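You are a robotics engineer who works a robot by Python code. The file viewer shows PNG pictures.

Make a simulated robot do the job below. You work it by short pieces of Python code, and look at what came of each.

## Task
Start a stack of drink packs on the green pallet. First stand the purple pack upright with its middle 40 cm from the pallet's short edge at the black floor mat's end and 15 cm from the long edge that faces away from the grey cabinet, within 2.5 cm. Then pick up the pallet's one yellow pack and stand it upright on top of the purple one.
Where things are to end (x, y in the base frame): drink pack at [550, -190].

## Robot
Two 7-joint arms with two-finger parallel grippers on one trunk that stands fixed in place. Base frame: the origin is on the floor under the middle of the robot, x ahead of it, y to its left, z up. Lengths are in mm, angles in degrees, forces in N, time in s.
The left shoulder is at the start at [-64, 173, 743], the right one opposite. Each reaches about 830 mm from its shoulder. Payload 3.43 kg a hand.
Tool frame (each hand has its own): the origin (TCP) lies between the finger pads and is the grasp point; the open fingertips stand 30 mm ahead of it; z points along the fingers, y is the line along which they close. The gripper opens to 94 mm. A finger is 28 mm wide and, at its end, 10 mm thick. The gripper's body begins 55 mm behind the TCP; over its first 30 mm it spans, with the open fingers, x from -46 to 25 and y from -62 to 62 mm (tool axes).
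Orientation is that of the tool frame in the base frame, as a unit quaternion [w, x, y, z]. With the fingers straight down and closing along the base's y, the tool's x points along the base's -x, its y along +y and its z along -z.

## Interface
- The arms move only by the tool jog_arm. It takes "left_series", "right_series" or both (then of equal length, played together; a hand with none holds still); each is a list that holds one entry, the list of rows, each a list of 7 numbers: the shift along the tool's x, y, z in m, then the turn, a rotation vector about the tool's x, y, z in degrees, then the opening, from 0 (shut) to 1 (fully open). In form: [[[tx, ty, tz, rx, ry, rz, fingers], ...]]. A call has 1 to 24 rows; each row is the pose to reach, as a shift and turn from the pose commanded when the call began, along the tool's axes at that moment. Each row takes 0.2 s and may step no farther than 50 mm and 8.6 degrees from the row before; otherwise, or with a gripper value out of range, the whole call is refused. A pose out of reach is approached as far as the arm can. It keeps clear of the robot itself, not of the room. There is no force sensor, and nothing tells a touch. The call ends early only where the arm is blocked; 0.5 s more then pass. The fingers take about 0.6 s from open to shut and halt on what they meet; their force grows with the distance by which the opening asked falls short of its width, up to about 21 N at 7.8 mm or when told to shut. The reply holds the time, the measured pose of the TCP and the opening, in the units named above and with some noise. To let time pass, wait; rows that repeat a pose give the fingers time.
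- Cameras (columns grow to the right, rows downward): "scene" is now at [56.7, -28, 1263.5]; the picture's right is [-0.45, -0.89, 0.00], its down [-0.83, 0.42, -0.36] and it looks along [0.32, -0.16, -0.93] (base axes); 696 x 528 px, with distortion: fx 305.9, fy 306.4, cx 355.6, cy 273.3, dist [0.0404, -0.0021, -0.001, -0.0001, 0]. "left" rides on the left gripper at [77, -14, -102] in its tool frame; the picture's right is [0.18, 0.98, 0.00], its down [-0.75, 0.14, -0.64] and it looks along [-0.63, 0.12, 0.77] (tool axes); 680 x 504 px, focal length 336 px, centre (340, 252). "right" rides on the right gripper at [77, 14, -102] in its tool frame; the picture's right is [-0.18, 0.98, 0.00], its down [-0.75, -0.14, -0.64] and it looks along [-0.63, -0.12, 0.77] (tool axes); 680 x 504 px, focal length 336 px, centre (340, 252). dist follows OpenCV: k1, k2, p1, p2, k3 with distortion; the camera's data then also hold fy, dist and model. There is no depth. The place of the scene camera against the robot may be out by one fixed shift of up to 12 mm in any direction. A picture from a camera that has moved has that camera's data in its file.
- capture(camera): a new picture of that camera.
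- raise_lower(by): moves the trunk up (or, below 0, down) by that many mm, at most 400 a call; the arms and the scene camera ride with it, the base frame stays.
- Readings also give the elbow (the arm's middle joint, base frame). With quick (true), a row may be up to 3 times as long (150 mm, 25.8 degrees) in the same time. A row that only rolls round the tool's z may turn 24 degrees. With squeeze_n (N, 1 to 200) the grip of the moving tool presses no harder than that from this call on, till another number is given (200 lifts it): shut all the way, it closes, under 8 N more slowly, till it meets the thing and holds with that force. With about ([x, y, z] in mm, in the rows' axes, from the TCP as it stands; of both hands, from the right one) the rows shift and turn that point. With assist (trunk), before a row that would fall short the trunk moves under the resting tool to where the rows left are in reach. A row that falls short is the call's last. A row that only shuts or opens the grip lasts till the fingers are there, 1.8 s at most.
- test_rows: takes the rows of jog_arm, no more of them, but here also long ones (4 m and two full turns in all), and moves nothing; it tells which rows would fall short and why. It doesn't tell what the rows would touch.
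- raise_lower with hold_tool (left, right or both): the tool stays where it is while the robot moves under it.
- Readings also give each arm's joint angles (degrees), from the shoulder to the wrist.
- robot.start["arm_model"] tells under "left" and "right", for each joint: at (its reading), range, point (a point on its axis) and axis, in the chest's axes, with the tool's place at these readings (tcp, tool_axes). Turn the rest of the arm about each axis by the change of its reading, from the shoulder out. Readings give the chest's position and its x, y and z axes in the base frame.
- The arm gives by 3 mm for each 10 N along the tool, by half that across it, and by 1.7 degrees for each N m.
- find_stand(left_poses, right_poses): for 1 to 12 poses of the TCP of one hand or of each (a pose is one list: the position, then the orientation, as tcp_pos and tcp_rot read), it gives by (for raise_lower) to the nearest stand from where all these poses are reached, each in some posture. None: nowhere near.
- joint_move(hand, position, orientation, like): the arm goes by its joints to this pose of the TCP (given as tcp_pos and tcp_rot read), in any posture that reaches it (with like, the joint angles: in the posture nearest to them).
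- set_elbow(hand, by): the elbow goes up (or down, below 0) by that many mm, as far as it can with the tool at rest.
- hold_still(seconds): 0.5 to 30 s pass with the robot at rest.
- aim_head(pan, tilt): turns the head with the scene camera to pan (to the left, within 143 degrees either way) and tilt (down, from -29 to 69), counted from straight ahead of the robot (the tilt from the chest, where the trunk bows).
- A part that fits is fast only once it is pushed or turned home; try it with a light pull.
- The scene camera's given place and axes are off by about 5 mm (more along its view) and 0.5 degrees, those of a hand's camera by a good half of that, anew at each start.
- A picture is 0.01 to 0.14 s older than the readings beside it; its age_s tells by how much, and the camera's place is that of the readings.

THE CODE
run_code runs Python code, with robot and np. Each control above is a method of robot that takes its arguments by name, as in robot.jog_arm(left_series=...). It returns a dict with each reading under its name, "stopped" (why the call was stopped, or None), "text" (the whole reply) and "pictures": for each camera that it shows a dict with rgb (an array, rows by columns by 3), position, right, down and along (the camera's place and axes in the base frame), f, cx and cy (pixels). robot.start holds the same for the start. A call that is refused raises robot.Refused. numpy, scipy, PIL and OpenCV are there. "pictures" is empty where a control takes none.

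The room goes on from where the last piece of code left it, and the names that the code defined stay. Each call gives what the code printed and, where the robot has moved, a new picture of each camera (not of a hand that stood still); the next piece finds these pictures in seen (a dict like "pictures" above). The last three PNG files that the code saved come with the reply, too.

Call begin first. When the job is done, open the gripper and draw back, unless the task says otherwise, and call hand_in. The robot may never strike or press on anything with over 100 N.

Request:
begin()

```text
The code runs in /workdir/runs/start0.
t: 0.0
left_tcp_pos: [362.0, 21.0, 566.1]
left_tcp_rot: [0.0, 0.0, 1.0, 0.0]
left_gripper_width: 93.9
left_joint angles: [-43.6, 36.0, -25.6, 99.9, -13.4, 42.0, 30.3]
left_elbow: [165.5, 129.8, 966.1]
right_tcp_pos: [377.8, -352.1, 580.0]
right_tcp_rot: [0.0, 0.0, 1.0, -0.001]
right_gripper_width: 94.0
right_joint angles: [14.0, 20.9, -2.4, 93.0, -18.7, 48.0, -8.2]
right_elbow: [140.1, -307.4, 963.1]
trunk travel left (down, up): [-25.0, 310.0]
chest position: [-94.0, -0.4, 750.6]
chest axes: [[0.9701, 0.0, -0.2427], [0.0, 1.0, 0.0], [0.2427, 0.0, 0.9701]]
head pan, tilt: [-27.1, 68.8]
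at 0 s; pictures: scene, right, left
```

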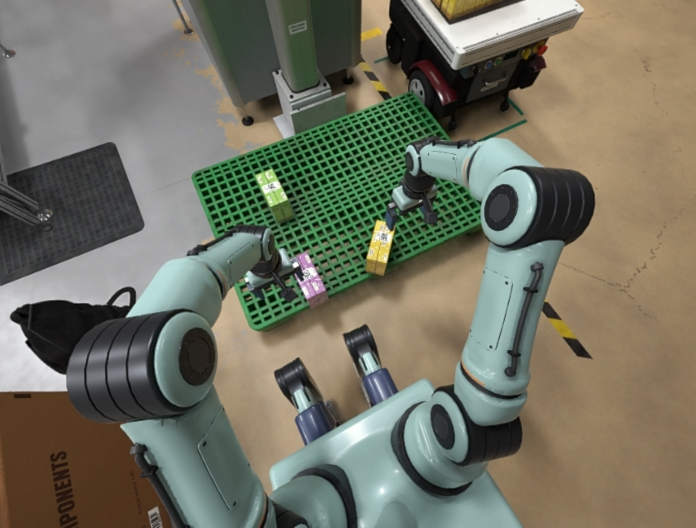

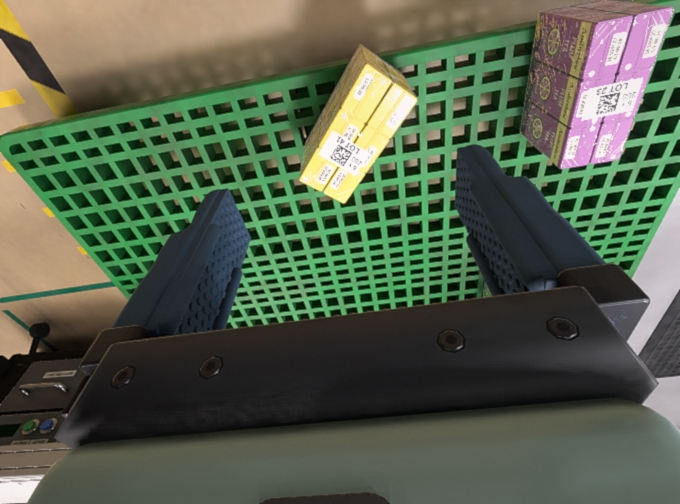

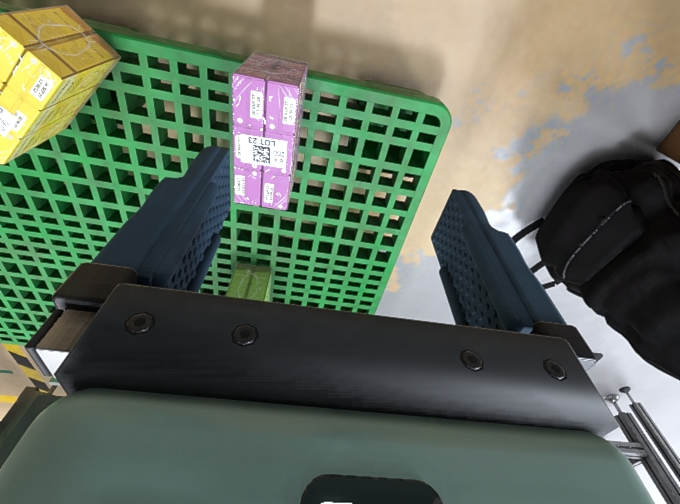

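```python
import cv2
from PIL import Image
s=robot.start
for k,v in s.items():
    if k not in('pictures','text'): print(k,v)
for c,p in s['pictures'].items():
    print(c,{k:(v if k!='rgb' else v.shape) for k,v in p.items()})
def save(p,name,box=None,z=2):
    im=Image.fromarray(p['rgb'])
    if box: im=im.crop(box)
    im=im.resize((int(im.width*z),int(im.height*z)),Image.BICUBIC); im.save(name)
save(s['pictures']['scene'],'a.png',(170,70,510,350),4)
save(s['pictures']['left'],'b.png',None,2)
save(s['pictures']['right'],'c.png',None,2)
```

```text
stopped None
t 0.0
left_tcp_pos [362.0, 21.0, 566.1]
left_tcp_rot [0.0, 0.0, 1.0, 0.0]
left_gripper_width 93.9
left_joint angles [-43.6, 36.0, -25.6, 99.9, -13.4, 42.0, 30.3]
left_elbow [165.5, 129.8, 966.1]
right_tcp_pos [377.8, -352.1, 580.0]
right_tcp_rot [0.0, 0.0, 1.0, -0.001]
right_gripper_width 94.0
right_joint angles [14.0, 20.9, -2.4, 93.0, -18.7, 48.0, -8.2]
right_elbow [140.1, -307.4, 963.1]
trunk travel left (down, up) [-25.0, 310.0]
chest position [-94.0, -0.4, 750.6]
chest axes [[0.9701, 0.0, -0.2427], [0.0, 1.0, 0.0], [0.2427, 0.0, 0.9701]]
head pan, tilt [-27.1, 68.8]
arm_model {'left': {'at': [-43.61, 36.03, -25.58, 99.85, -13.44, 42.03, 30.3], 'range': [[-129.0, 129.0], [-84.0, 118.0], [-147.0, 147.0], [2.0, 147.0], [-164.0, 164.0], [-115.0, 115.0], [-172.0, 172.0]], 'point': [[30.0, 119.2, -148.5], [30.0, 173.4, 0.0], [71.2, 163.4, 86.9], [196.6, 127.2, 274.4], [287.1, 89.2, 248.0], [437.0, 20.8, 130.5], [454.0, 20.8, 62.6]], 'axis': [[0.0, 0.3429, 0.9394], [0.6898, 0.6801, -0.2483], [-0.4259, 0.1038, -0.8988], [0.3694, 0.9268, -0.068], [-0.7409, 0.3379, 0.5804], [0.4896, 0.8633, 0.1224], [-0.2426, 0.0, 0.9701]], 'slides': [False, False, False, False, False, False, False], 'tcp': [486.7, 20.8, -68.4], 'tool_axes':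 [[-0.9701, 0.0001, -0.2426], [0.0001, 1.0, 0.0], [0.2426, 0.0, -0.9701]]}, 'right': {'at': [13.95, 20.87, -2.42, 93.03, -18.66, 48.04, -8.23], 'range': [[-129.0, 129.0], [-84.0, 118.0], [-147.0, 147.0], [2.0, 147.0], [-164.0, 164.0], [-115.0, 115.0], [-172.0, 172.0]], 'point': [[30.0, -119.2, -148.5], [30.0, -173.4, 0.0], [63.4, -212.2, 82.1], [173.3, -307.3, 258.4], [270.6, -331.9, 242.9], [448.0, -353.4, 147.8], [465.0, -353.5, 79.9]], 'axis': [[0.0, 0.3429, -0.9394], [0.2411, 0.9117, 0.3328], [0.3458, -0.4011, 0.8483], [0.2792, 0.9071, 0.3151], [0.8763, -0.1065, -0.4699], [0.1389, 0.9897, 0.0346], [0.2427, -0.0001, -0.9701]], 'slides': [False, False, False, False, False, False, False], 'tcp': [497.7, -353.5, -51.1], 'tool_axes': [[-0.9701, -0.0001, -0.2427], [0.0, 1.0, -0.0001], [0.2427, -0.0001, -0.9701]]}}
scene {'position': array([  56.7,  -28. , 1263.5]), 'right': array([-0.4549, -0.8905,  0.    ]), 'down': array([-0.83  ,  0.424 , -0.3624]), 'along': array([ 0.3227, -0.1648, -0.932 ]), 'f': 305.9, 'cx': 355.6, 'cy': 273.3, 'fy': 306.4, 'dist': array([ 0.0404, -0.0021, -0.001 , -0.0001,  0.    ]), 'model': 'radial', 'age_s': 0.04, 'rgb': (528, 696, 3)}
right {'position': array([ 301.4, -338. ,  683.7]), 'right': array([ 0.1836,  0.983 , -0.0012]), 'down': array([ 0.7531, -0.1399,  0.6429]), 'along': array([ 0.6318, -0.1189, -0.766 ]), 'f': 335.9, 'cx': 340.0, 'cy': 252.0, 'age_s': 0.029, 'rgb': (504, 680, 3)}
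left {'position': array([285.5,   5.2, 667.2]), 'right': array([-0.1835,  0.983 , -0.0013]), 'down': array([0.754 , 0.1416, 0.6415]), 'along': array([ 0.6308,  0.1168, -0.7671]), 'f': 335.9, 'cx': 340.0, 'cy': 252.0, 'age_s': 0.032, 'rgb': (504, 680, 3)}
at 0 s; pictures: a.png, b.png, c.png
```

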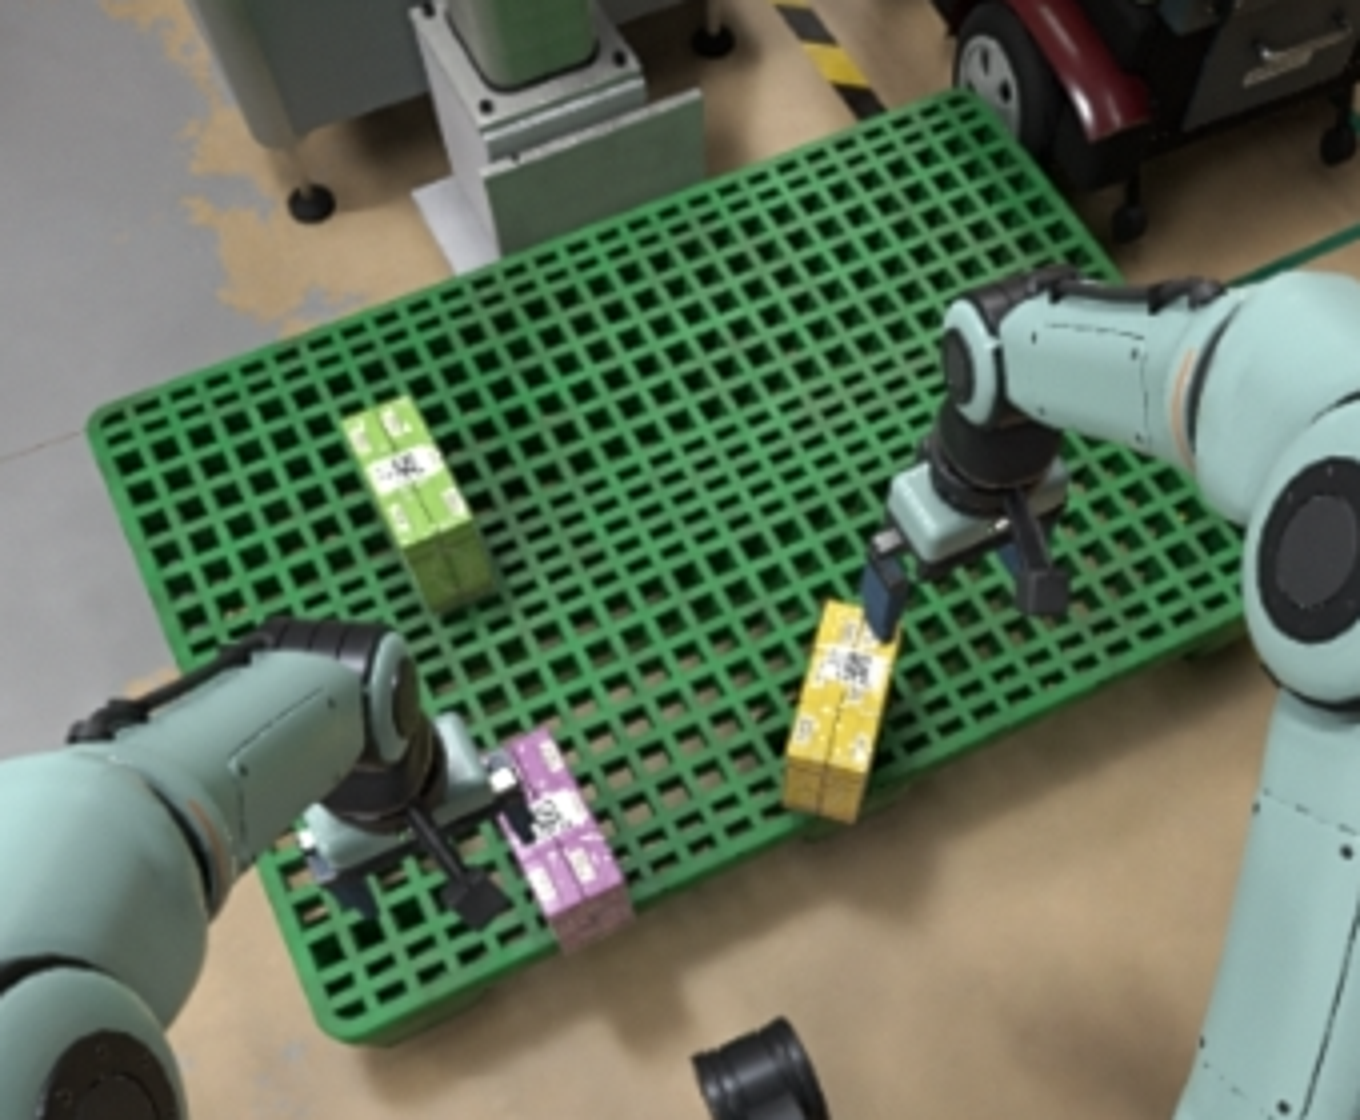

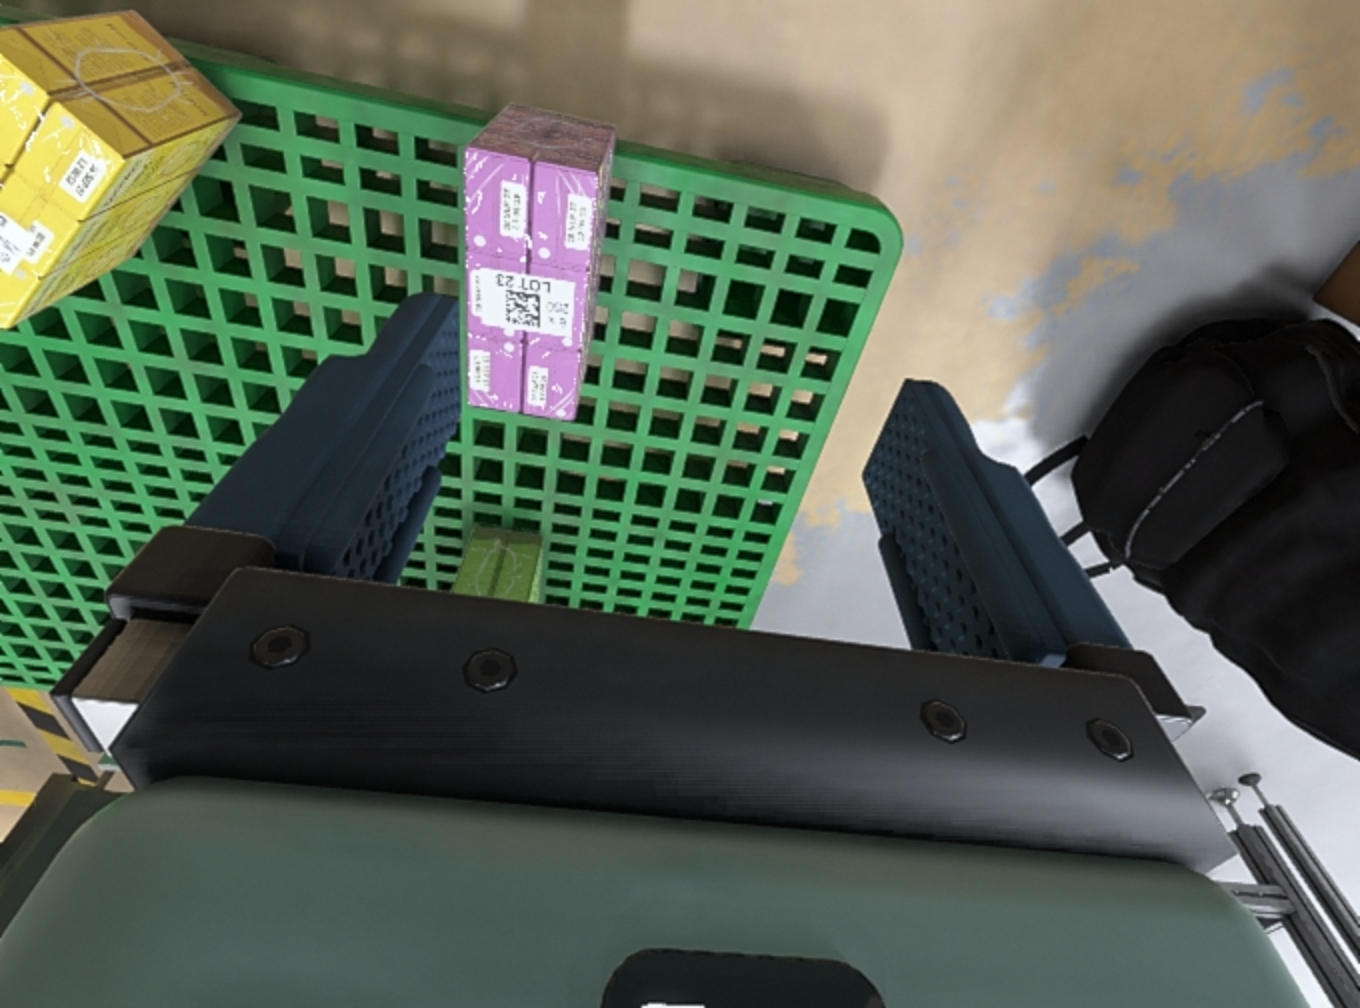

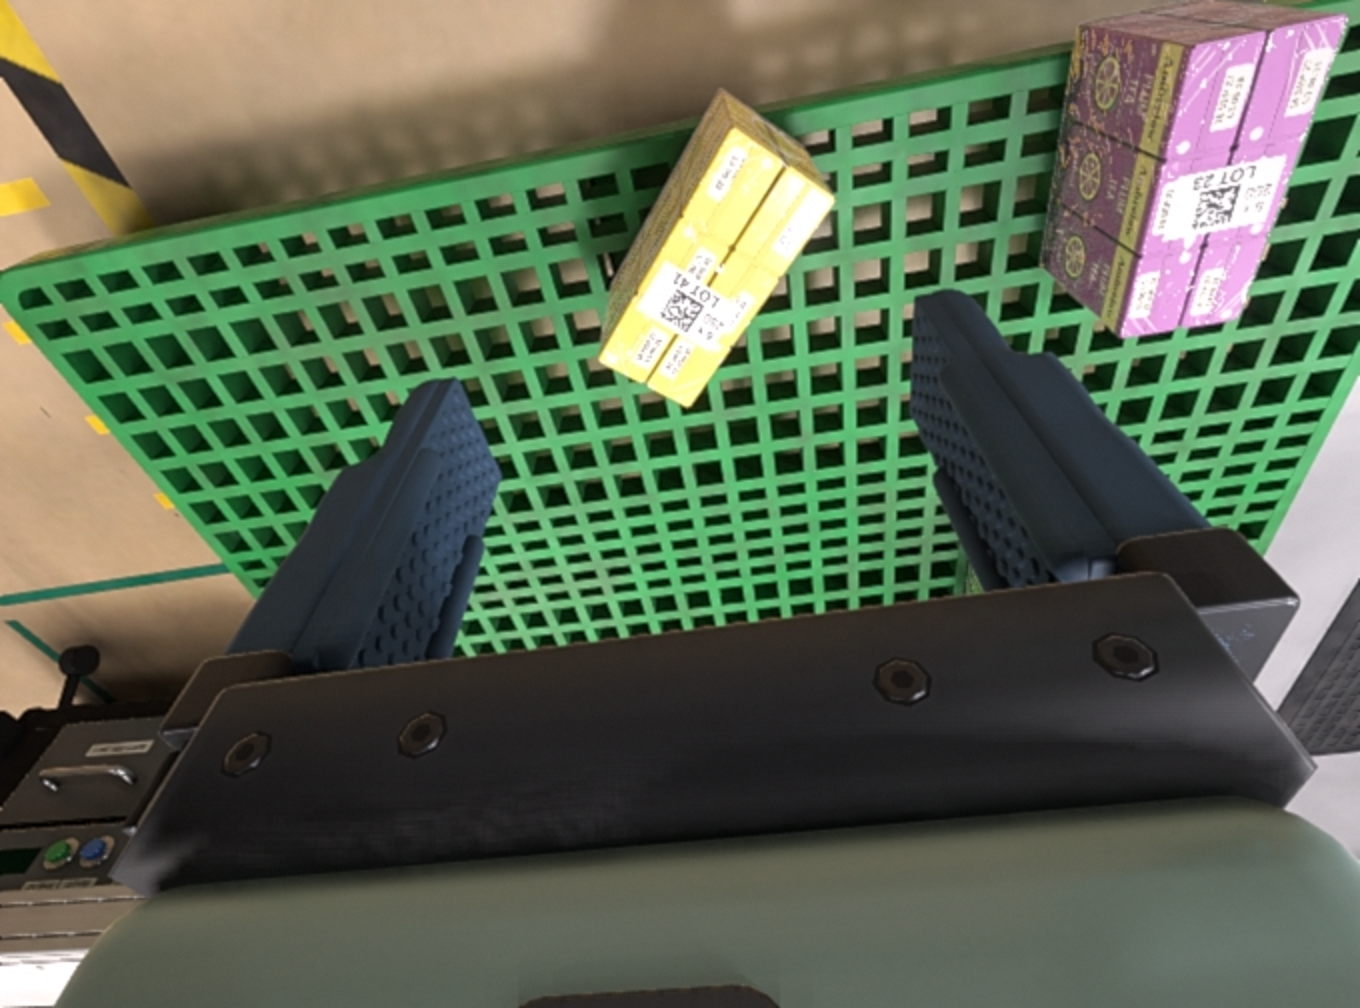

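```python
from scipy.spatial.transform import Rotation as Ro
np.set_printoptions(precision=1,suppress=True,linewidth=150)
def ray(p,u,v):
    fx=p['f']; fy=p.get('fy',fx)
    if 'dist' in p and p['dist'] is not None:
        K=np.array([[fx,0,p['cx']],[0,fy,p['cy']],[0,0,1.]])
        x,y=cv2.undistortPoints(np.array([[[u,v]]],float),K,np.array(p['dist'],float))[0,0]
    else: x,y=(u-p['cx'])/fx,(v-p['cy'])/fy
    d=x*np.array(p['right'])+y*np.array(p['down'])+np.array(p['along'])
    return np.array(p['position'],float),d/np.linalg.norm(d)
def onz(p,u,v,z):
    o,d=ray(p,u,v); return o+d*(z-o[2])/d[2]
def tri(*obs):
    A=np.zeros((3,3));b=np.zeros(3);rs=[]
    for p,u,v in obs:
        o,d=ray(p,u,v);M=np.eye(3)-np.outer(d,d);A+=M;b+=M@o;rs.append((o,M))
    X=np.linalg.solve(A,b)
    return X,np.array([np.linalg.norm(M@(X-o)) for o,M in rs])
def proj(p,X):
    X=np.atleast_2d(X)-np.array(p['position'])
    c=np.stack([X@p['right'],X@p['down'],X@p['along']],1)
    fx=p['f']; fy=p.get('fy',fx)
    K=np.array([[fx,0,p['cx']],[0,fy,p['cy']],[0,0,1.]])
    d=np.array(p['dist'],float) if p.get('dist') is not None else np.zeros(5)
    return cv2.projectPoints(c,np.zeros(3),np.zeros(3),K,d)[0][:,0]
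P0=s['pictures'];L=P0['left'];R=P0['right'];S=P0['scene']
def h(u,v): return (u/2-.25,v/2-.25)
def sc(u,v): return (170+u/4-.375,70+v/4-.375)
for n,l,r,c in [('A',(466,146),(1192,45),(625,880)),('B',(601,170),(1347,14),(549,917)),('C',(576,420),(1246,322),None),('D',(468,403),(1121,337),(546,728))]:
    print(n,tri((L,*h(*l)),(R,*h(*r))), tri((L,*h(*l)),(R,*h(*r)),(S,*sc(*c))) if c else '')
print('purple bottom near -y',tri((L,*h(511,103)),(R,*h(1079,26))))
print('yellow top near +y',tri((L,*h(125,157)),(R,*h(835,198))), tri((L,*h(125,157)),(R,*h(835,198)),(S,*sc(785,756))))
print('yellow top far +y',tri((L,*h(8,329)),(R,*h(688,407))),tri((L,*h(8,329)),(R,*h(688,407)),(S,*sc(829,601))))
print('yellow bot near -y',tri((L,*h(133,11)),(R,*h(721,88))))
for z in (130,140,150,160):
    print(z,[onz(S,*sc(*c),z) for c in [(82,415),(335,1050),(972,82)]],onz(L,*h(915,205),z),onz(R,*h(-8,272),z))
```

```text
A (array([388. , -91.6, 273.5]), array([0.6, 0.6])) (array([389.7, -89.4, 272.7]), array([3.2, 1.5, 4.5]))
B (array([387.5, -20.2, 273.2]), array([1.5, 1.5])) (array([389.3, -18.1, 272.1]), array([3.7, 0.7, 4. ]))
C (array([547.2, -19.4, 279.9]), array([3.1, 3.1])) 
D (array([547.5, -92.4, 276.5]), array([1.6, 1.6])) (array([551.1, -88.8, 273. ]), array([5.3, 0.9, 5.7]))
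purple bottom near -y (array([389.1, -92. , 149. ]), array([1.5, 1.5]))
yellow top near +y (array([ 428.2, -271.7,  272.3]), array([1.4, 1.4])) (array([ 429.7, -267.8,  272.4]), array([4.6, 3.8, 7.5]))
yellow top far +y (array([ 550.8, -380.1,  270.6]), array([2.4, 2.4])) (array([ 551.5, -376.6,  271.4]), array([4.4, 3.6, 6.1]))
yellow bot near -y (array([ 381.4, -325.6,  148.1]), array([0.9, 0.9]))
130 [array([1211.3,  212.8,  130. ]), array([413.6, 212.2, 130. ]), array([1203.3, -938.5,  130. ])] [403.1 207.5 130. ] [ 404.  -942.5  130. ]
140 [array([1201.1,  210.7,  140. ]), array([410.5, 210. , 140. ]), array([1193.2, -930.5,  140. ])] [400.9 203.8 140. ] [ 402.2 -931.6  140. ]
150 [array([1190.9,  208.6,  150. ]), array([407.3, 207.9, 150. ]), array([1183.1, -922.4,  150. ])] [398.7 200.  150. ] [ 400.3 -920.7  150. ]
160 [array([1180.7,  206.5,  160. ]), array([404.2, 205.8, 160. ]), array([1172.9, -914.4,  160. ])] [396.5 196.2 160. ] [ 398.5 -909.8  160. ]
at 0 s; pictures: none, as the robot has not moved
```

```python
def q2R(q): return Ro.from_quat([q[1],q[2],q[3],q[0]])
def R2q(r):
    x,y,z,w=r.as_quat(); return [float(w),float(x),float(y),float(z)]
DOWN=q2R([0,0,1,0])
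def ori(yaw=0,tilt=0):
    # tilt>0: fingers point forward (along the yawed x)
    return Ro.from_euler('z',yaw,degrees=True)*Ro.from_euler('y',-tilt,degrees=True)*DOWN
print(ori(0,20).as_matrix()[:,2]*100)
def pose(p,r): return [float(x) for x in p]+R2q(r)
for tilt in (0,10,20,30):
    for hand,ps in (('left',[pose((468,-56,240),ori(0,tilt)),pose((550,-190,240),ori(0,tilt))]),('right',[pose((468,-56,240),ori(0,tilt)),pose((550,-190,240),ori(0,tilt))]),('right',[pose((466,-353,240),ori(-42,tilt)),pose((550,-190,365),ori(0,tilt))])):
        try:
            r=robot.find_stand(**{hand+'_poses':ps}); print(tilt,hand,r['text'])
        except Exception as e: print(e)
```

```text
[ 34.2   0.  -94. ]
0 left by: None
0 right by: None
0 right by: None
10 left by: None
10 right by: None
10 right by: None
20 left by: None
20 right by: None
20 right by: 0.0
30 left by: None
30 right by: None
30 right by: 0.0
at 0 s; pictures: scene
```

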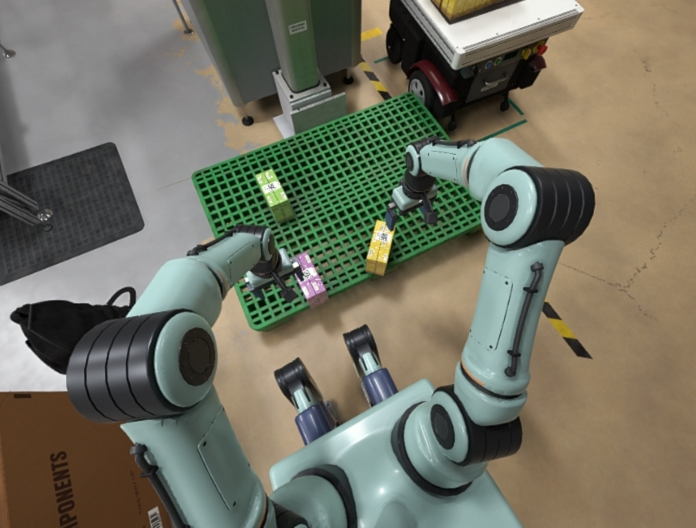

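```python
def fs(hand,ps):
    try:
        r=robot.find_stand(**{hand+'_poses':ps}); return r.get('by')
    except Exception as e: return str(e)
for z in (240,255):
  for tilt in (0,10,20,30,35,40,45,50,60):
    print(z,tilt,'R purple',fs('right',[pose((468,-56,z),ori(0,tilt))]),'L purple',fs('left',[pose((468,-56,z),ori(0,tilt))]),'R target',fs('right',[pose((550,-190,z),ori(0,tilt))]),'R yellow',fs('right',[pose((466,-353,z),ori(-42,tilt))]),'R top',fs('right',[pose((550,-190,z+124),ori(0,tilt))]))
```

```text
240 0 R purple None L purple None R target None R yellow None R top None
240 10 R purple 0.0 L purple None R target None R yellow None R top None
240 20 R purple 0.0 L purple None R target None R yellow 0.0 R top 0.0
240 30 R purple 0.0 L purple 0.0 R target None R yellow 0.0 R top 0.0
240 35 R purple 0.0 L purple 0.0 R target None R yellow 0.0 R top 0.0
240 40 R purple 0.0 L purple 0.0 R target None R yellow 0.0 R top 0.0
240 45 R purple 0.0 L purple 0.0 R target 0.0 R yellow 0.0 R top 0.0
240 50 R purple 0.0 L purple 0.0 R target 0.0 R yellow 0.0 R top 0.0
240 60 R purple 0.0 L purple 0.0 R target 0.0 R yellow 0.0 R top 0.0
255 0 R purple None L purple None R target None R yellow None R top None
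255 10 R purple 0.0 L purple None R target None R yellow None R top None
255 20 R purple None L purple None R target None R yellow 0.0 R top 0.0
255 30 R purple 0.0 L purple 0.0 R target None R yellow 0.0 R top 0.0
255 35 R purple 0.0 L purple 0.0 R target 0.0 R yellow 0.0 R top 0.0
255 40 R purple 0.0 L purple 0.0 R target 0.0 R yellow 0.0 R top 0.0
255 45 R purple 0.0 L purple 0.0 R target 0.0 R yellow 0.0 R top 0.0
255 50 R purple 0.0 L purple 0.0 R target 0.0 R yellow 0.0 R top 0.0
255 60 R purple 0.0 L purple 0.0 R target 0.0 R yellow 0.0 R top 0.0
at 0 s; pictures: scene
```

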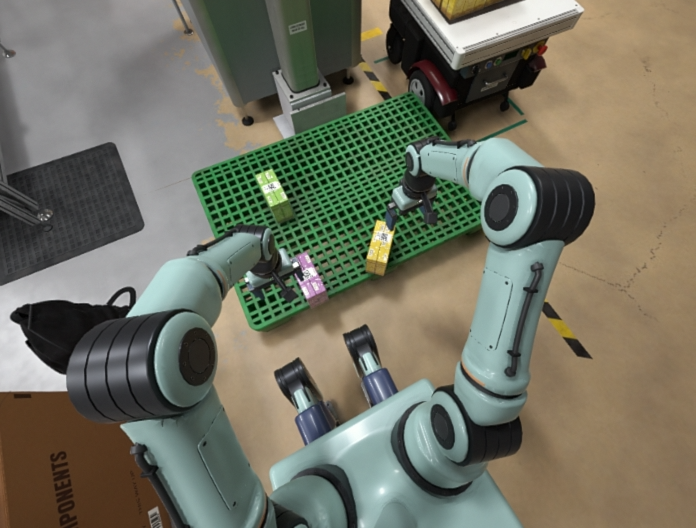

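```python
r=robot.raise_lower(by=-25); print(r['text'])
for z in (245,255):
  for tilt in (0,10,15,20,25,30,35,40):
    print(z,tilt,'R purple',fs('right',[pose((468,-56,z),ori(0,tilt))]),'R target',fs('right',[pose((550,-190,z),ori(0,tilt))]),'R yellow',fs('right',[pose((466,-353,z),ori(-42,tilt))]),'R top',fs('right',[pose((550,-190,z+124),ori(0,tilt))]))
```

```text
t: 1.0
left_tcp_pos: [362.9, 20.8, 542.8]
left_tcp_rot: [0.0, 0.0, 1.0, 0.0]
left_gripper_width: 93.9
left_joint angles: [-41.2, 35.9, -22.5, 100.8, -16.5, 41.0, 32.9]
left_elbow: [171.1, 134.8, 948.9]
right_tcp_pos: [377.3, -353.5, 555.8]
right_tcp_rot: [0.0, 0.0, 1.0, -0.001]
right_gripper_width: 94.0
right_joint angles: [11.5, 21.2, -6.1, 94.0, -16.9, 46.3, -9.6]
right_elbow: [142.1, -306.1, 940.2]
trunk travel left (down, up): [0.0, 335.0]
chest position: [-89.2, -0.3, 733.3]
chest axes: [[0.9702, 0.0, -0.2425], [0.0, 1.0, 0.0], [0.2425, 0.0, 0.9702]]
head pan, tilt: [-27.1, 68.8]
245 0 R purple None R target None R yellow None R top None
245 10 R purple None R target None R yellow 0.0 R top None
245 15 R purple None R target None R yellow 0.0 R top 0.0
245 20 R purple None R target None R yellow 0.0 R top 0.0
245 25 R purple 0.0 R target None R yellow 0.0 R top 0.0
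245 30 R purple 0.0 R target 0.0 R yellow 0.0 R top 0.0
245 35 R purple 0.0 R target 0.0 R yellow 0.0 R top 0.0
245 40 R purple 0.0 R target 0.0 R yellow 0.0 R top 0.0
255 0 R purple None R target None R yellow None R top None
255 10 R purple None R target None R yellow 0.0 R top 0.0
255 15 R purple None R target None R yellow 0.0 R top 0.0
255 20 R purple None R target None R yellow 0.0 R top 0.0
255 25 R purple 0.0 R target None R yellow 0.0 R top 0.0
255 30 R purple 0.0 R target 0.0 R yellow 0.0 R top 0.0
255 35 R purple 0.0 R target 0.0 R yellow 0.0 R top 0.0
255 40 R purple 0.0 R target 0.0 R yellow 0.0 R top 0.0
at 1 s; pictures: scene, right, left
```

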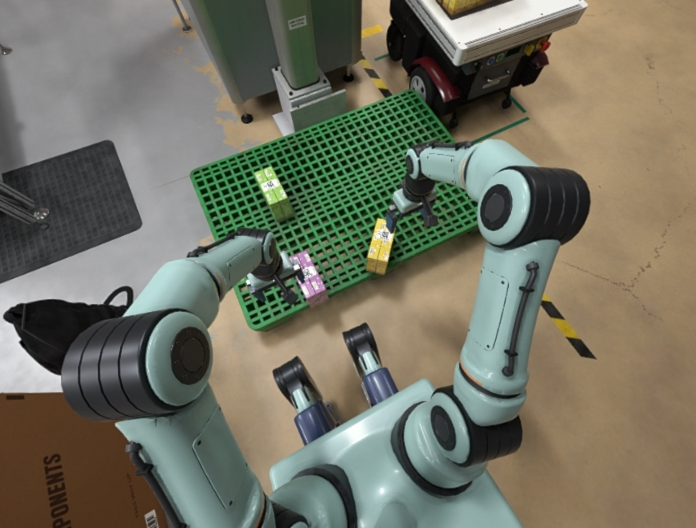

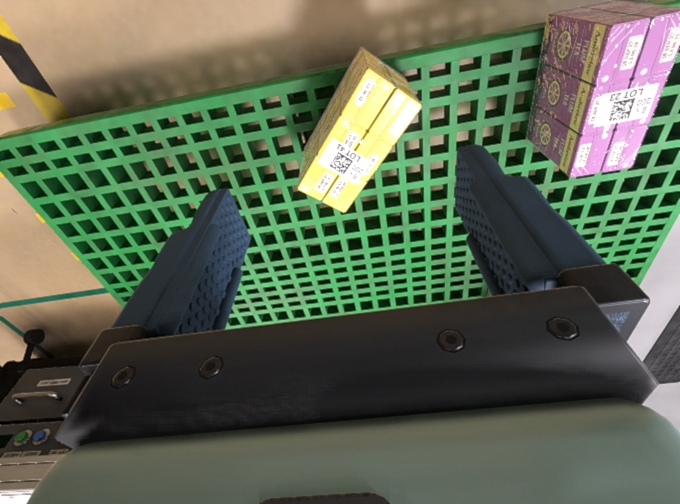

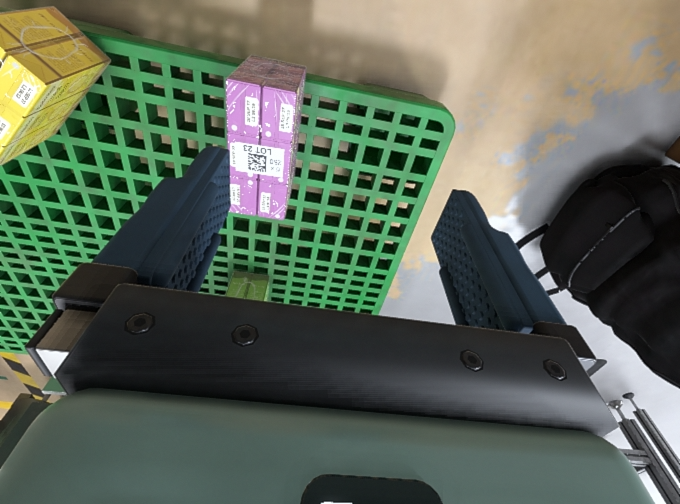

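```python
st={}
def upd(r):
    st.update({k:v for k,v in r.items() if k not in('pictures',)}); return r
upd(r)
def cur(hand): return np.array(st[hand+'_tcp_pos'],float),q2R(st[hand+'_tcp_rot'])
def mkrows(hand,wps,grip,step=30,astep=6,ease=True):
    p0,R0=cur(hand); pa,Ra=p0,R0; rows=[]
    for p,Rr in wps:
        p=np.array(p,float); Rr=Ra if Rr is None else Rr
        rv=(Ra.inv()*Rr).as_rotvec()
        k=1.5 if ease else 1
        n=max(1,int(np.ceil(k*max(np.linalg.norm(p-pa)/step,np.degrees(np.linalg.norm(rv))/astep))))
        for i in range(1,n+1):
            t=i/n
            if ease: t=t*t*(3-2*t)
            pp=pa+(p-pa)*t; RR=Ra*Ro.from_rotvec(rv*t)
            rows.append([*map(float,R0.inv().apply(pp-p0)/1000),*map(float,(R0.inv()*RR).as_rotvec(degrees=True)),float(grip)])
        pa,Ra=p,Rr
    return rows
def show(hand):
    p,Rr=cur(hand); m=Rr.as_matrix()
    yaw=np.degrees(np.arctan2(-m[0,1],m[1,1])); 
    tilt=np.degrees(np.arctan2(m[0,2]*np.cos(np.radians(yaw))+m[1,2]*np.sin(np.radians(yaw)),-m[2,2]))
    print(hand,'t',st['t'],p,'yaw %.1f tilt %.1f roll %.1f'%(yaw,tilt,np.degrees(np.arcsin(m[2,1]))),'w',st[hand+'_gripper_width'],'stop',st['stopped'],'J',st[hand+'_joint angles'],'elb',st[hand+'_elbow'],'chest',st['chest position'])
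def move(hand,p,Rr=None,grip=1,step=40,astep=7,ease=True,**kw):
    rows=mkrows(hand,[(p,Rr)],grip,step,astep,ease)
    assert len(rows)<=24,len(rows)
    r=upd(robot.jog_arm(**{hand+'_series':[rows]},**kw)); show(hand)
    if r['stopped']: print(r['text'])
    return r
def test(hand,wps):
    rows=mkrows(hand,wps,1,1e4,1e3,False)
    print(robot.test_rows(**{hand+'_series':[rows]})['text'])
move('left',(362,250,545))
test('right',[((440,-200,450),ori(0,30)),((445,-56,350),ori(0,30)),((465,-56,248),None),((465,-56,300),None),((547,-190,300),None),((547,-190,246),None)])
```

```text
left t 3.3 [362.3 250.4 542.6] yaw -0.0 tilt 0.0 roll 0.0 w 93.9 stop None J [-14.8, 21.8, -23.5, 106.1, -15.1, 38.2, 2.2] elb [151.0, 246.9, 962.1] chest [-89.2, -0.3, 733.4]
every row is in reach
at 3 s; pictures: scene, left
```

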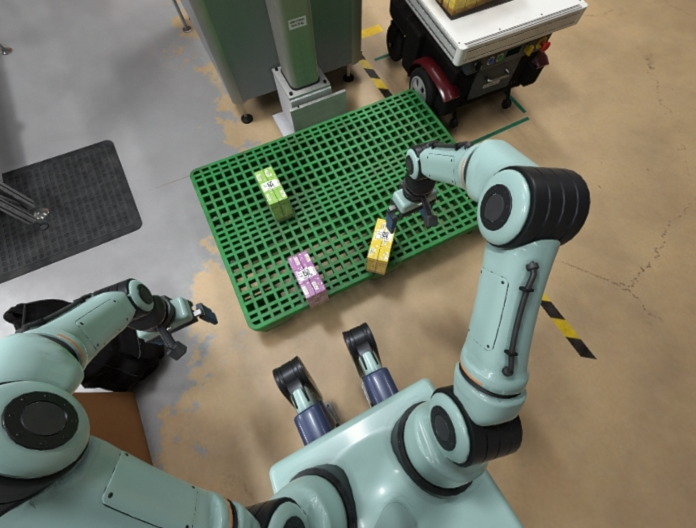

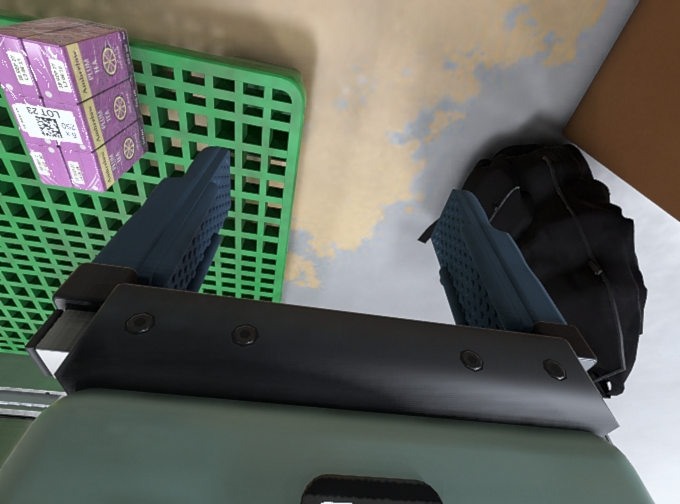

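```python
L2=seen['left'];S2=seen['scene']
move('right',(400,-160,470),ori(0,15))
Ra=robot.capture(camera='right')['pictures']['right']
move('right',(410,-56,350),ori(0,30))
Rb=robot.capture(camera='right')['pictures']['right']
save(Ra,'a.png');save(Rb,'b.png');save(L2,'c.png',(0,0,340,320),4)
```

```text
right t 5.4 [ 401.3 -158.2  472.2] yaw -0.1 tilt 15.1 roll 0.1 w 94.0 stop None J [-24.1, 35.2, -25.6, 110.6, -35.2, 10.6, 34.5] elb [193.4, -188.6, 925.3] chest [-89.2, -0.2, 733.4]
right t 7.0 [408.3 -57.1 347.4] yaw 0.1 tilt 30.1 roll -0.0 w 94.0 stop None J [-46.8, 74.1, -47.4, 105.3, -12.6, -21.5, 46.7] elb [199.9, 6.1, 798.4] chest [-89.2, -0.3, 733.4]
at 7 s; pictures: scene, right, a.png, b.png, c.png
```

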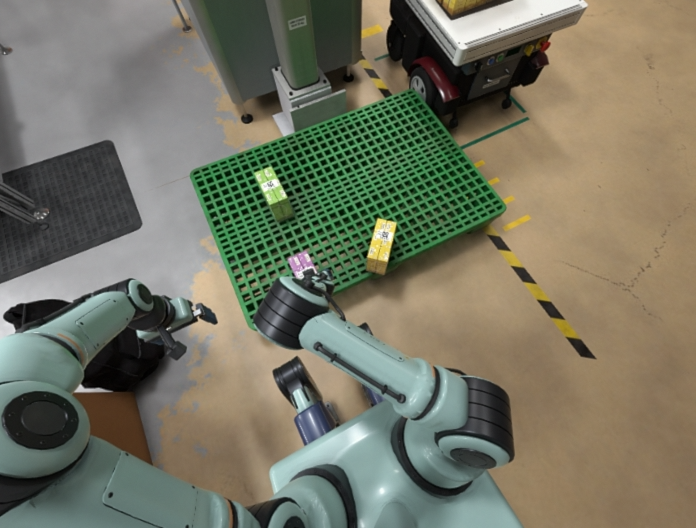

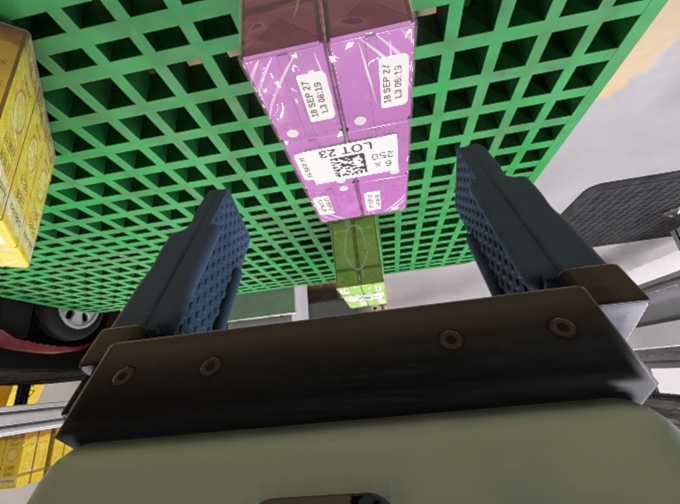

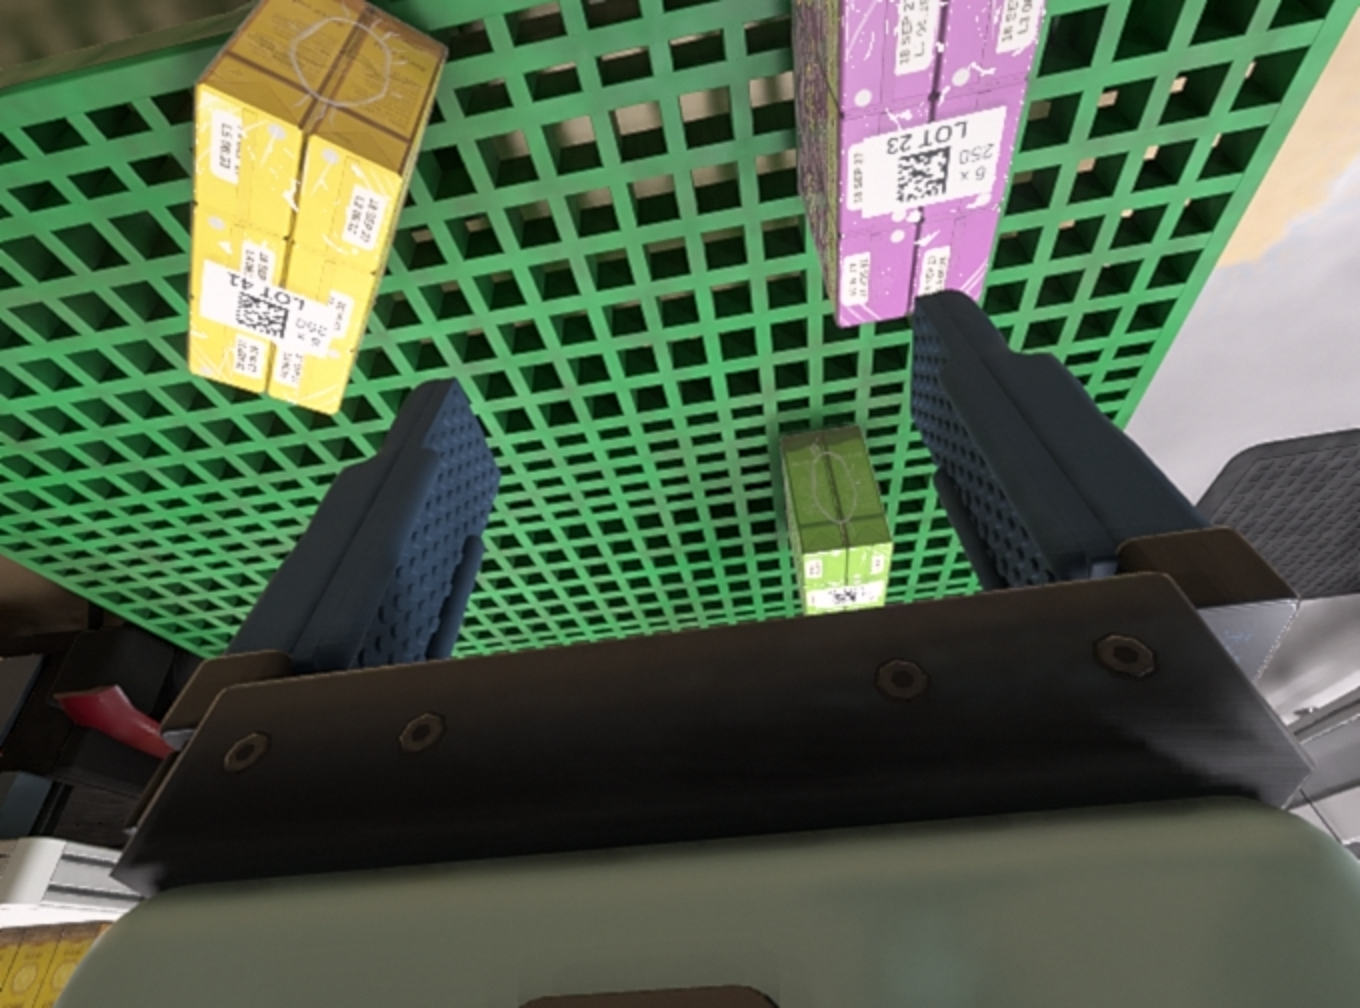

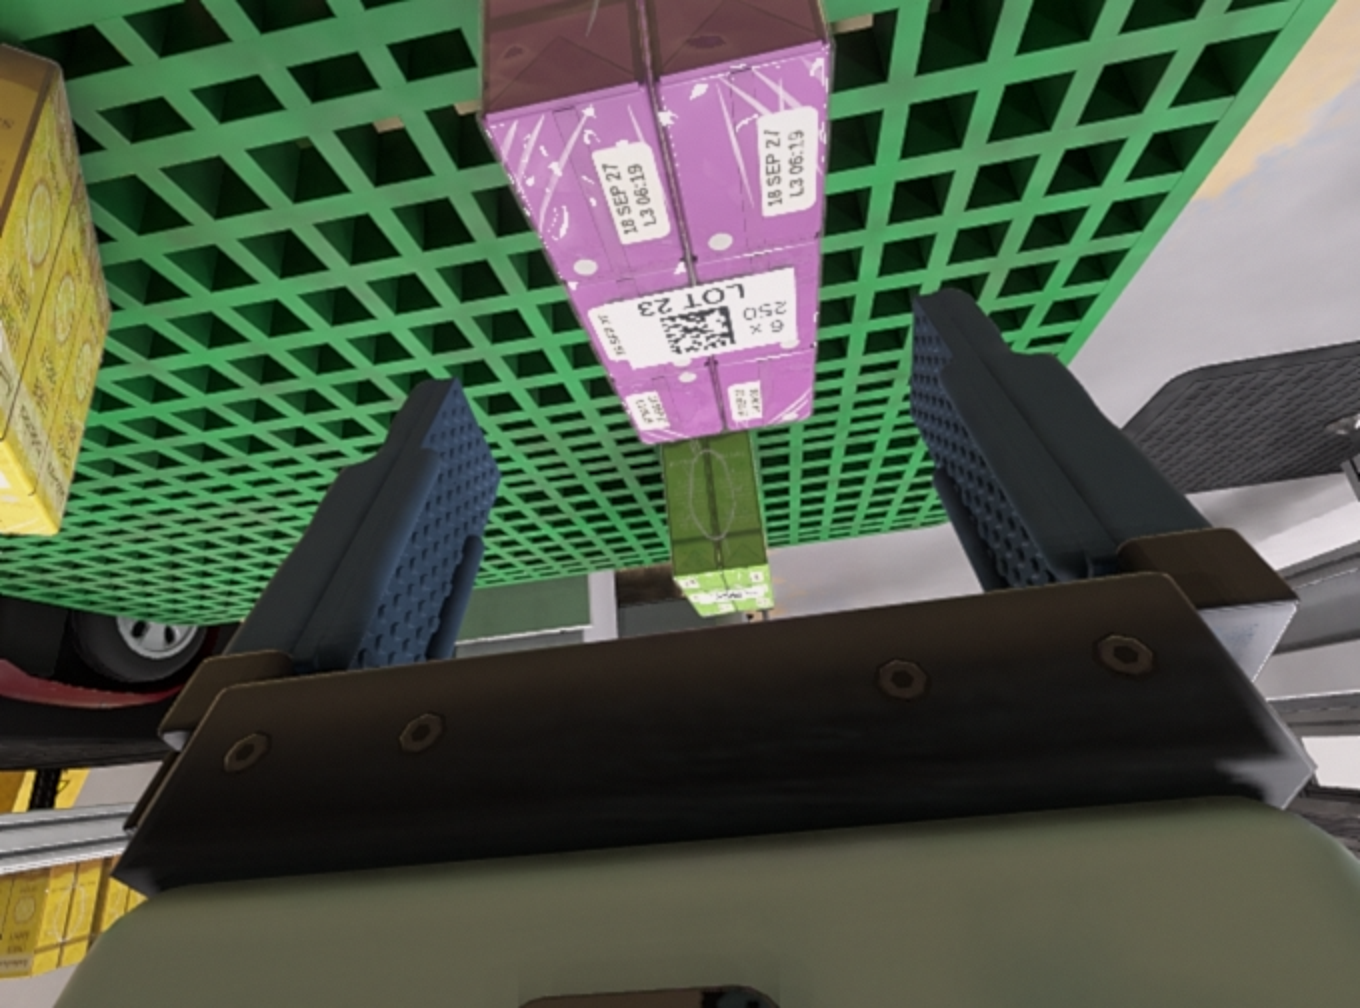

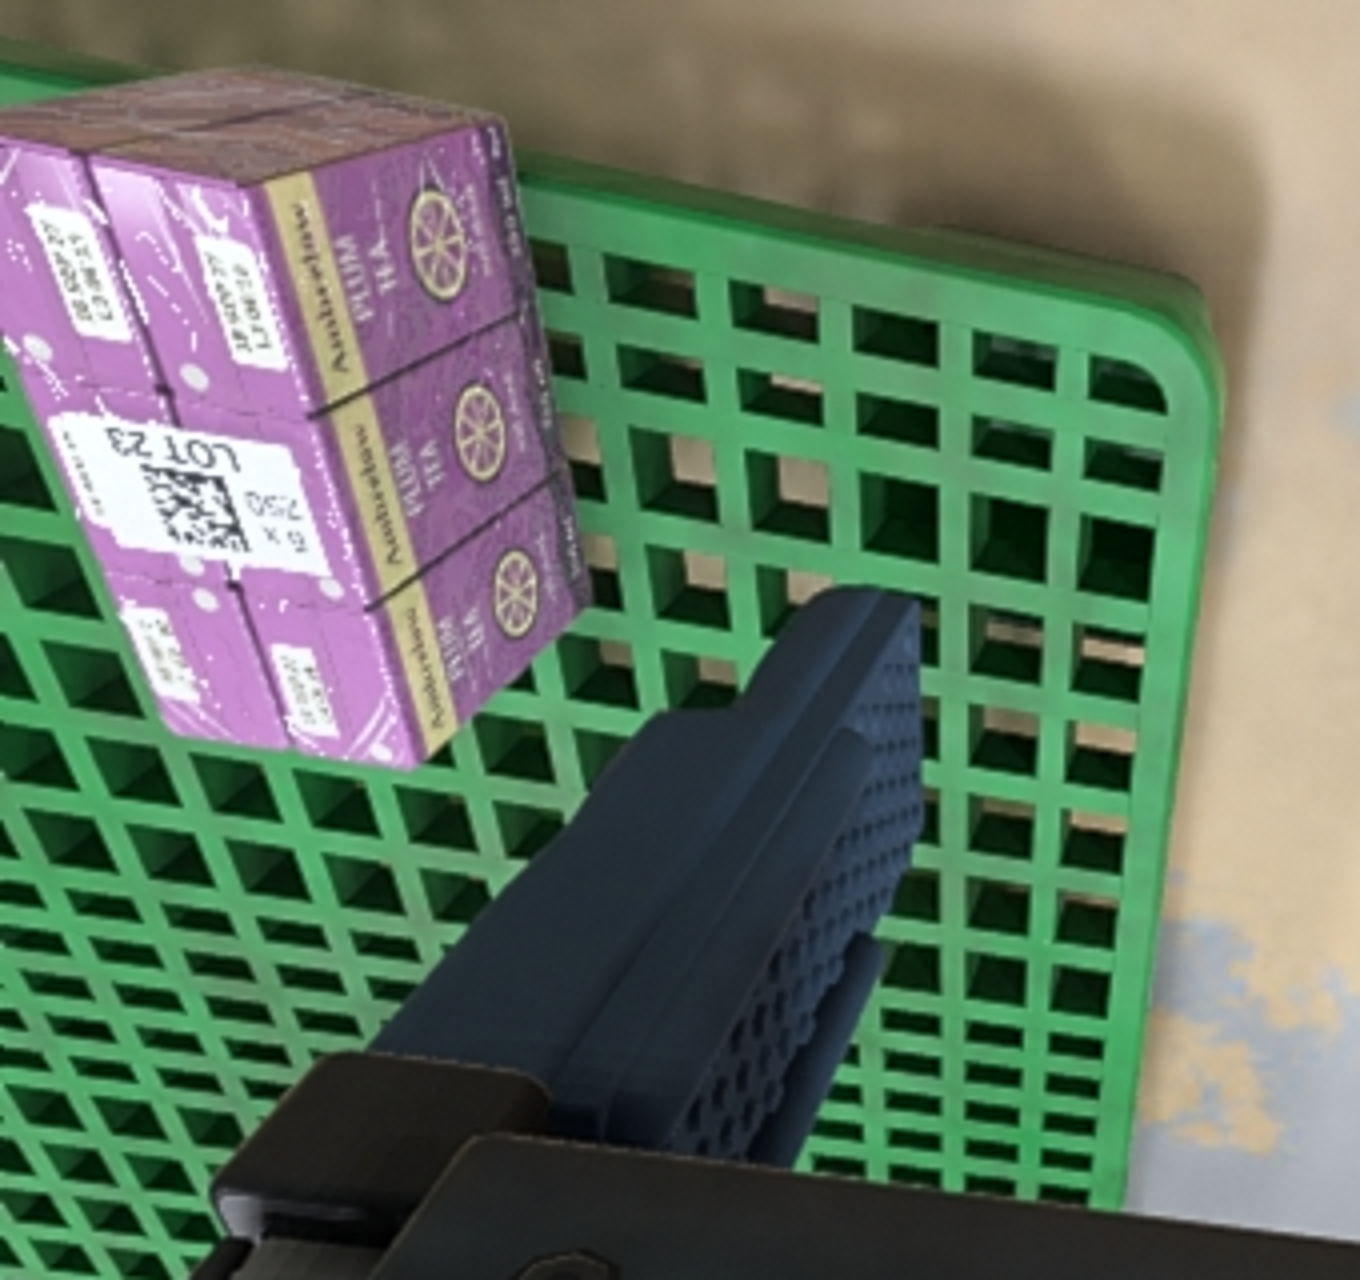

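```python
def q4(u,v): return (u/4-.375,v/4-.375)
print('A',tri((L,*h(466,146)),(R,*h(1192,45)),(Rb,*h(481,116))), onz(Rb,*h(481,116),274))
print('B',tri((L,*h(601,170)),(R,*h(1347,14)),(Rb,*h(832,38)),(L2,*q4(243,184))), onz(Rb,*h(832,38),274))
print('C',tri((L,*h(576,420)),(R,*h(1246,322)),(Rb,*h(812,418)),(L2,*q4(416,769))), onz(Rb,*h(812,418),274))
print('D',tri((L,*h(468,403)),(R,*h(1121,337)),(Rb,*h(641,444)),(L2,*q4(173,735)),(Ra,*h(838,327))), onz(Rb,*h(641,444),274))
print('Bbot',tri((L,*h(616,125)),(L2,*q4(505,117))))
print('yel near+y',tri((L,*h(125,157)),(R,*h(835,198)),(Ra,*h(404,175))),onz(Ra,*h(404,175),274))
print('yel far+y',tri((L,*h(8,329)),(R,*h(688,407)),(Ra,*h(337,415)),(Rb,*h(58,535))),onz(Ra,*h(337,415),274))
print('yel near-y',tri((R,*h(733,127)),(Ra,*h(196,82))),onz(Ra,*h(196,82),274))
print('yel far-y',tri((R,*h(598,358)),(Ra,*h(188,372))),onz(Ra,*h(188,372),274))
# pallet
print('hole',tri((L2,*q4(1081,511)),(L,*h(826,291))))
for z in (145,150,155):
    print(z,'near edge',[onz(L2,*q4(*c),z) for c in [(530,178),(1120,304)]],[onz(L,*h(*c),z) for c in [(620,152),(850,198)]],[onz(R,*h(*c),z) for c in [(100,250),(650,140),(1050,55)]])
    print(z,'left edge',[onz(L2,*q4(*c),z) for c in [(1208,450),(1116,1200)]],[onz(L,*h(*c),z) for c in [(892,280),(750,625)]],[onz(Rb,*h(*c),z) for c in [(1333,0),(1070,360)]])
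```

```text
A (array([388.5, -90.3, 270.7]), array([2. , 0.8, 1.7])) [385.4 -87.3 274. ]
B (array([387.9, -18.7, 271.1]), array([2.1, 1.6, 1.4, 0.4])) [385.2 -18.  274. ]
C (array([549.1, -17.7, 273.9]), array([2.6, 5.1, 2.2, 1.3])) [544.  -17.8 274. ]
D (array([550.3, -90.5, 271.9]), array([3.4, 1.8, 1.2, 1.1, 1.4])) [543.5 -89.  274. ]
Bbot (array([390.1, -21.9, 136.5]), array([0., 0.]))
yel near+y (array([ 428.8, -271. ,  271.2]), array([2.2, 1.3, 1.9])) [ 428.1 -267.8  274. ]
yel far+y (array([ 551.9, -379.9,  270.2]), array([3.3, 1.7, 1.4, 0.6])) [ 550.1 -376.5  274. ]
yel near-y (array([ 382.2, -324.7,  271.5]), array([0.7, 0.7])) [ 380.8 -323.1  274. ]
yel far-y (array([ 503.3, -432.8,  272.9]), array([0.1, 0.1])) [ 502.6 -431.6  274. ]
hole (array([482.1, 163. , 129.9]), array([2.1, 2.1]))
145 near edge [array([404.2, -13.3, 145. ]), array([406.2, 174.5, 145. ])] [array([404.6, -16.6, 145. ]), array([404. , 153.1, 145. ])] [array([ 401.7, -826.9,  145. ]), array([ 405.2, -380.3,  145. ]), array([ 404.4, -106. ,  145. ])]
145 left edge [array([448.1, 208.9, 145. ]), array([854.5, 203.5, 145. ])] [array([456.3, 206.7, 145. ]), array([883.7, 200.5, 145. ])] [array([512.5, 204.6, 145. ]), array([778.6, 203.5, 145. ])]
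150 near edge [array([403. , -10.8, 150. ]), array([405. , 175.1, 150. ])] [array([403.5, -16.4, 150. ]), array([402.8, 151.7, 150. ])] [array([ 400.8, -822.4,  150. ]), array([ 404.3, -379.9,  150. ]), array([ 403.5, -108.2,  150. ])]
150 left edge [array([446.5, 209.1, 150. ]), array([848.8, 203.8, 150. ])] [array([454.6, 204.8, 150. ]), array([878. , 198.6, 150. ])] [array([508.1, 199.7, 150. ]), array([769. , 198.6, 150. ])]
155 near edge [array([401.8,  -8.3, 155. ]), array([403.8, 175.7, 155. ])] [array([402.3, -16.2, 155. ]), array([401.7, 150.3, 155. ])] [array([ 399.9, -817.8,  155. ]), array([ 403.3, -379.6,  155. ]), array([ 402.5, -110.3,  155. ])]
155 left edge [array([444.8, 209.4, 155. ]), array([843.1, 204.1, 155. ])] [array([453. , 202.9, 155. ]), array([872.2, 196.7, 155. ])] [array([503.8, 194.8, 155. ]), array([759.3, 193.7, 155. ])]
at 7 s; pictures: none, as the robot has not moved
```

```python
def poll(hand,n=4):
    ps=[];qs=[]
    for i in range(n):
        r=robot.capture(camera=hand)
        if hand+'_tcp_pos' not in r: r=robot.hold_still(seconds=0.5)
        upd(r); ps.append(r[hand+'_tcp_pos']); qs.append(q2R(r[hand+'_tcp_rot']).as_quat())
    st[hand+'_tcp_pos']=np.mean(ps,0); st[hand+'_tcp_rot']=R2q(Ro.from_quat(qs).mean())
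    print('poll',np.mean(ps,0),np.std(ps,0))
poll('right')
move('right',(438,-54.5,295),ori(0,30),step=20)
poll('right')
```

```text
poll [408.1 -57.1 347.3] [0. 0. 0.]
right t 10.5 [438.  -56.  296.1] yaw 0.1 tilt 30.0 roll -0.1 w 94.0 stop None J [-39.3, 81.4, -44.9, 91.3, -12.2, -17.6, 46.6] elb [218.1, -6.8, 745.9] chest [-89.2, -0.3, 733.4]
poll [438.1 -55.7 296.2] [0. 0. 0.]
at 12 s; pictures: scene, right
```

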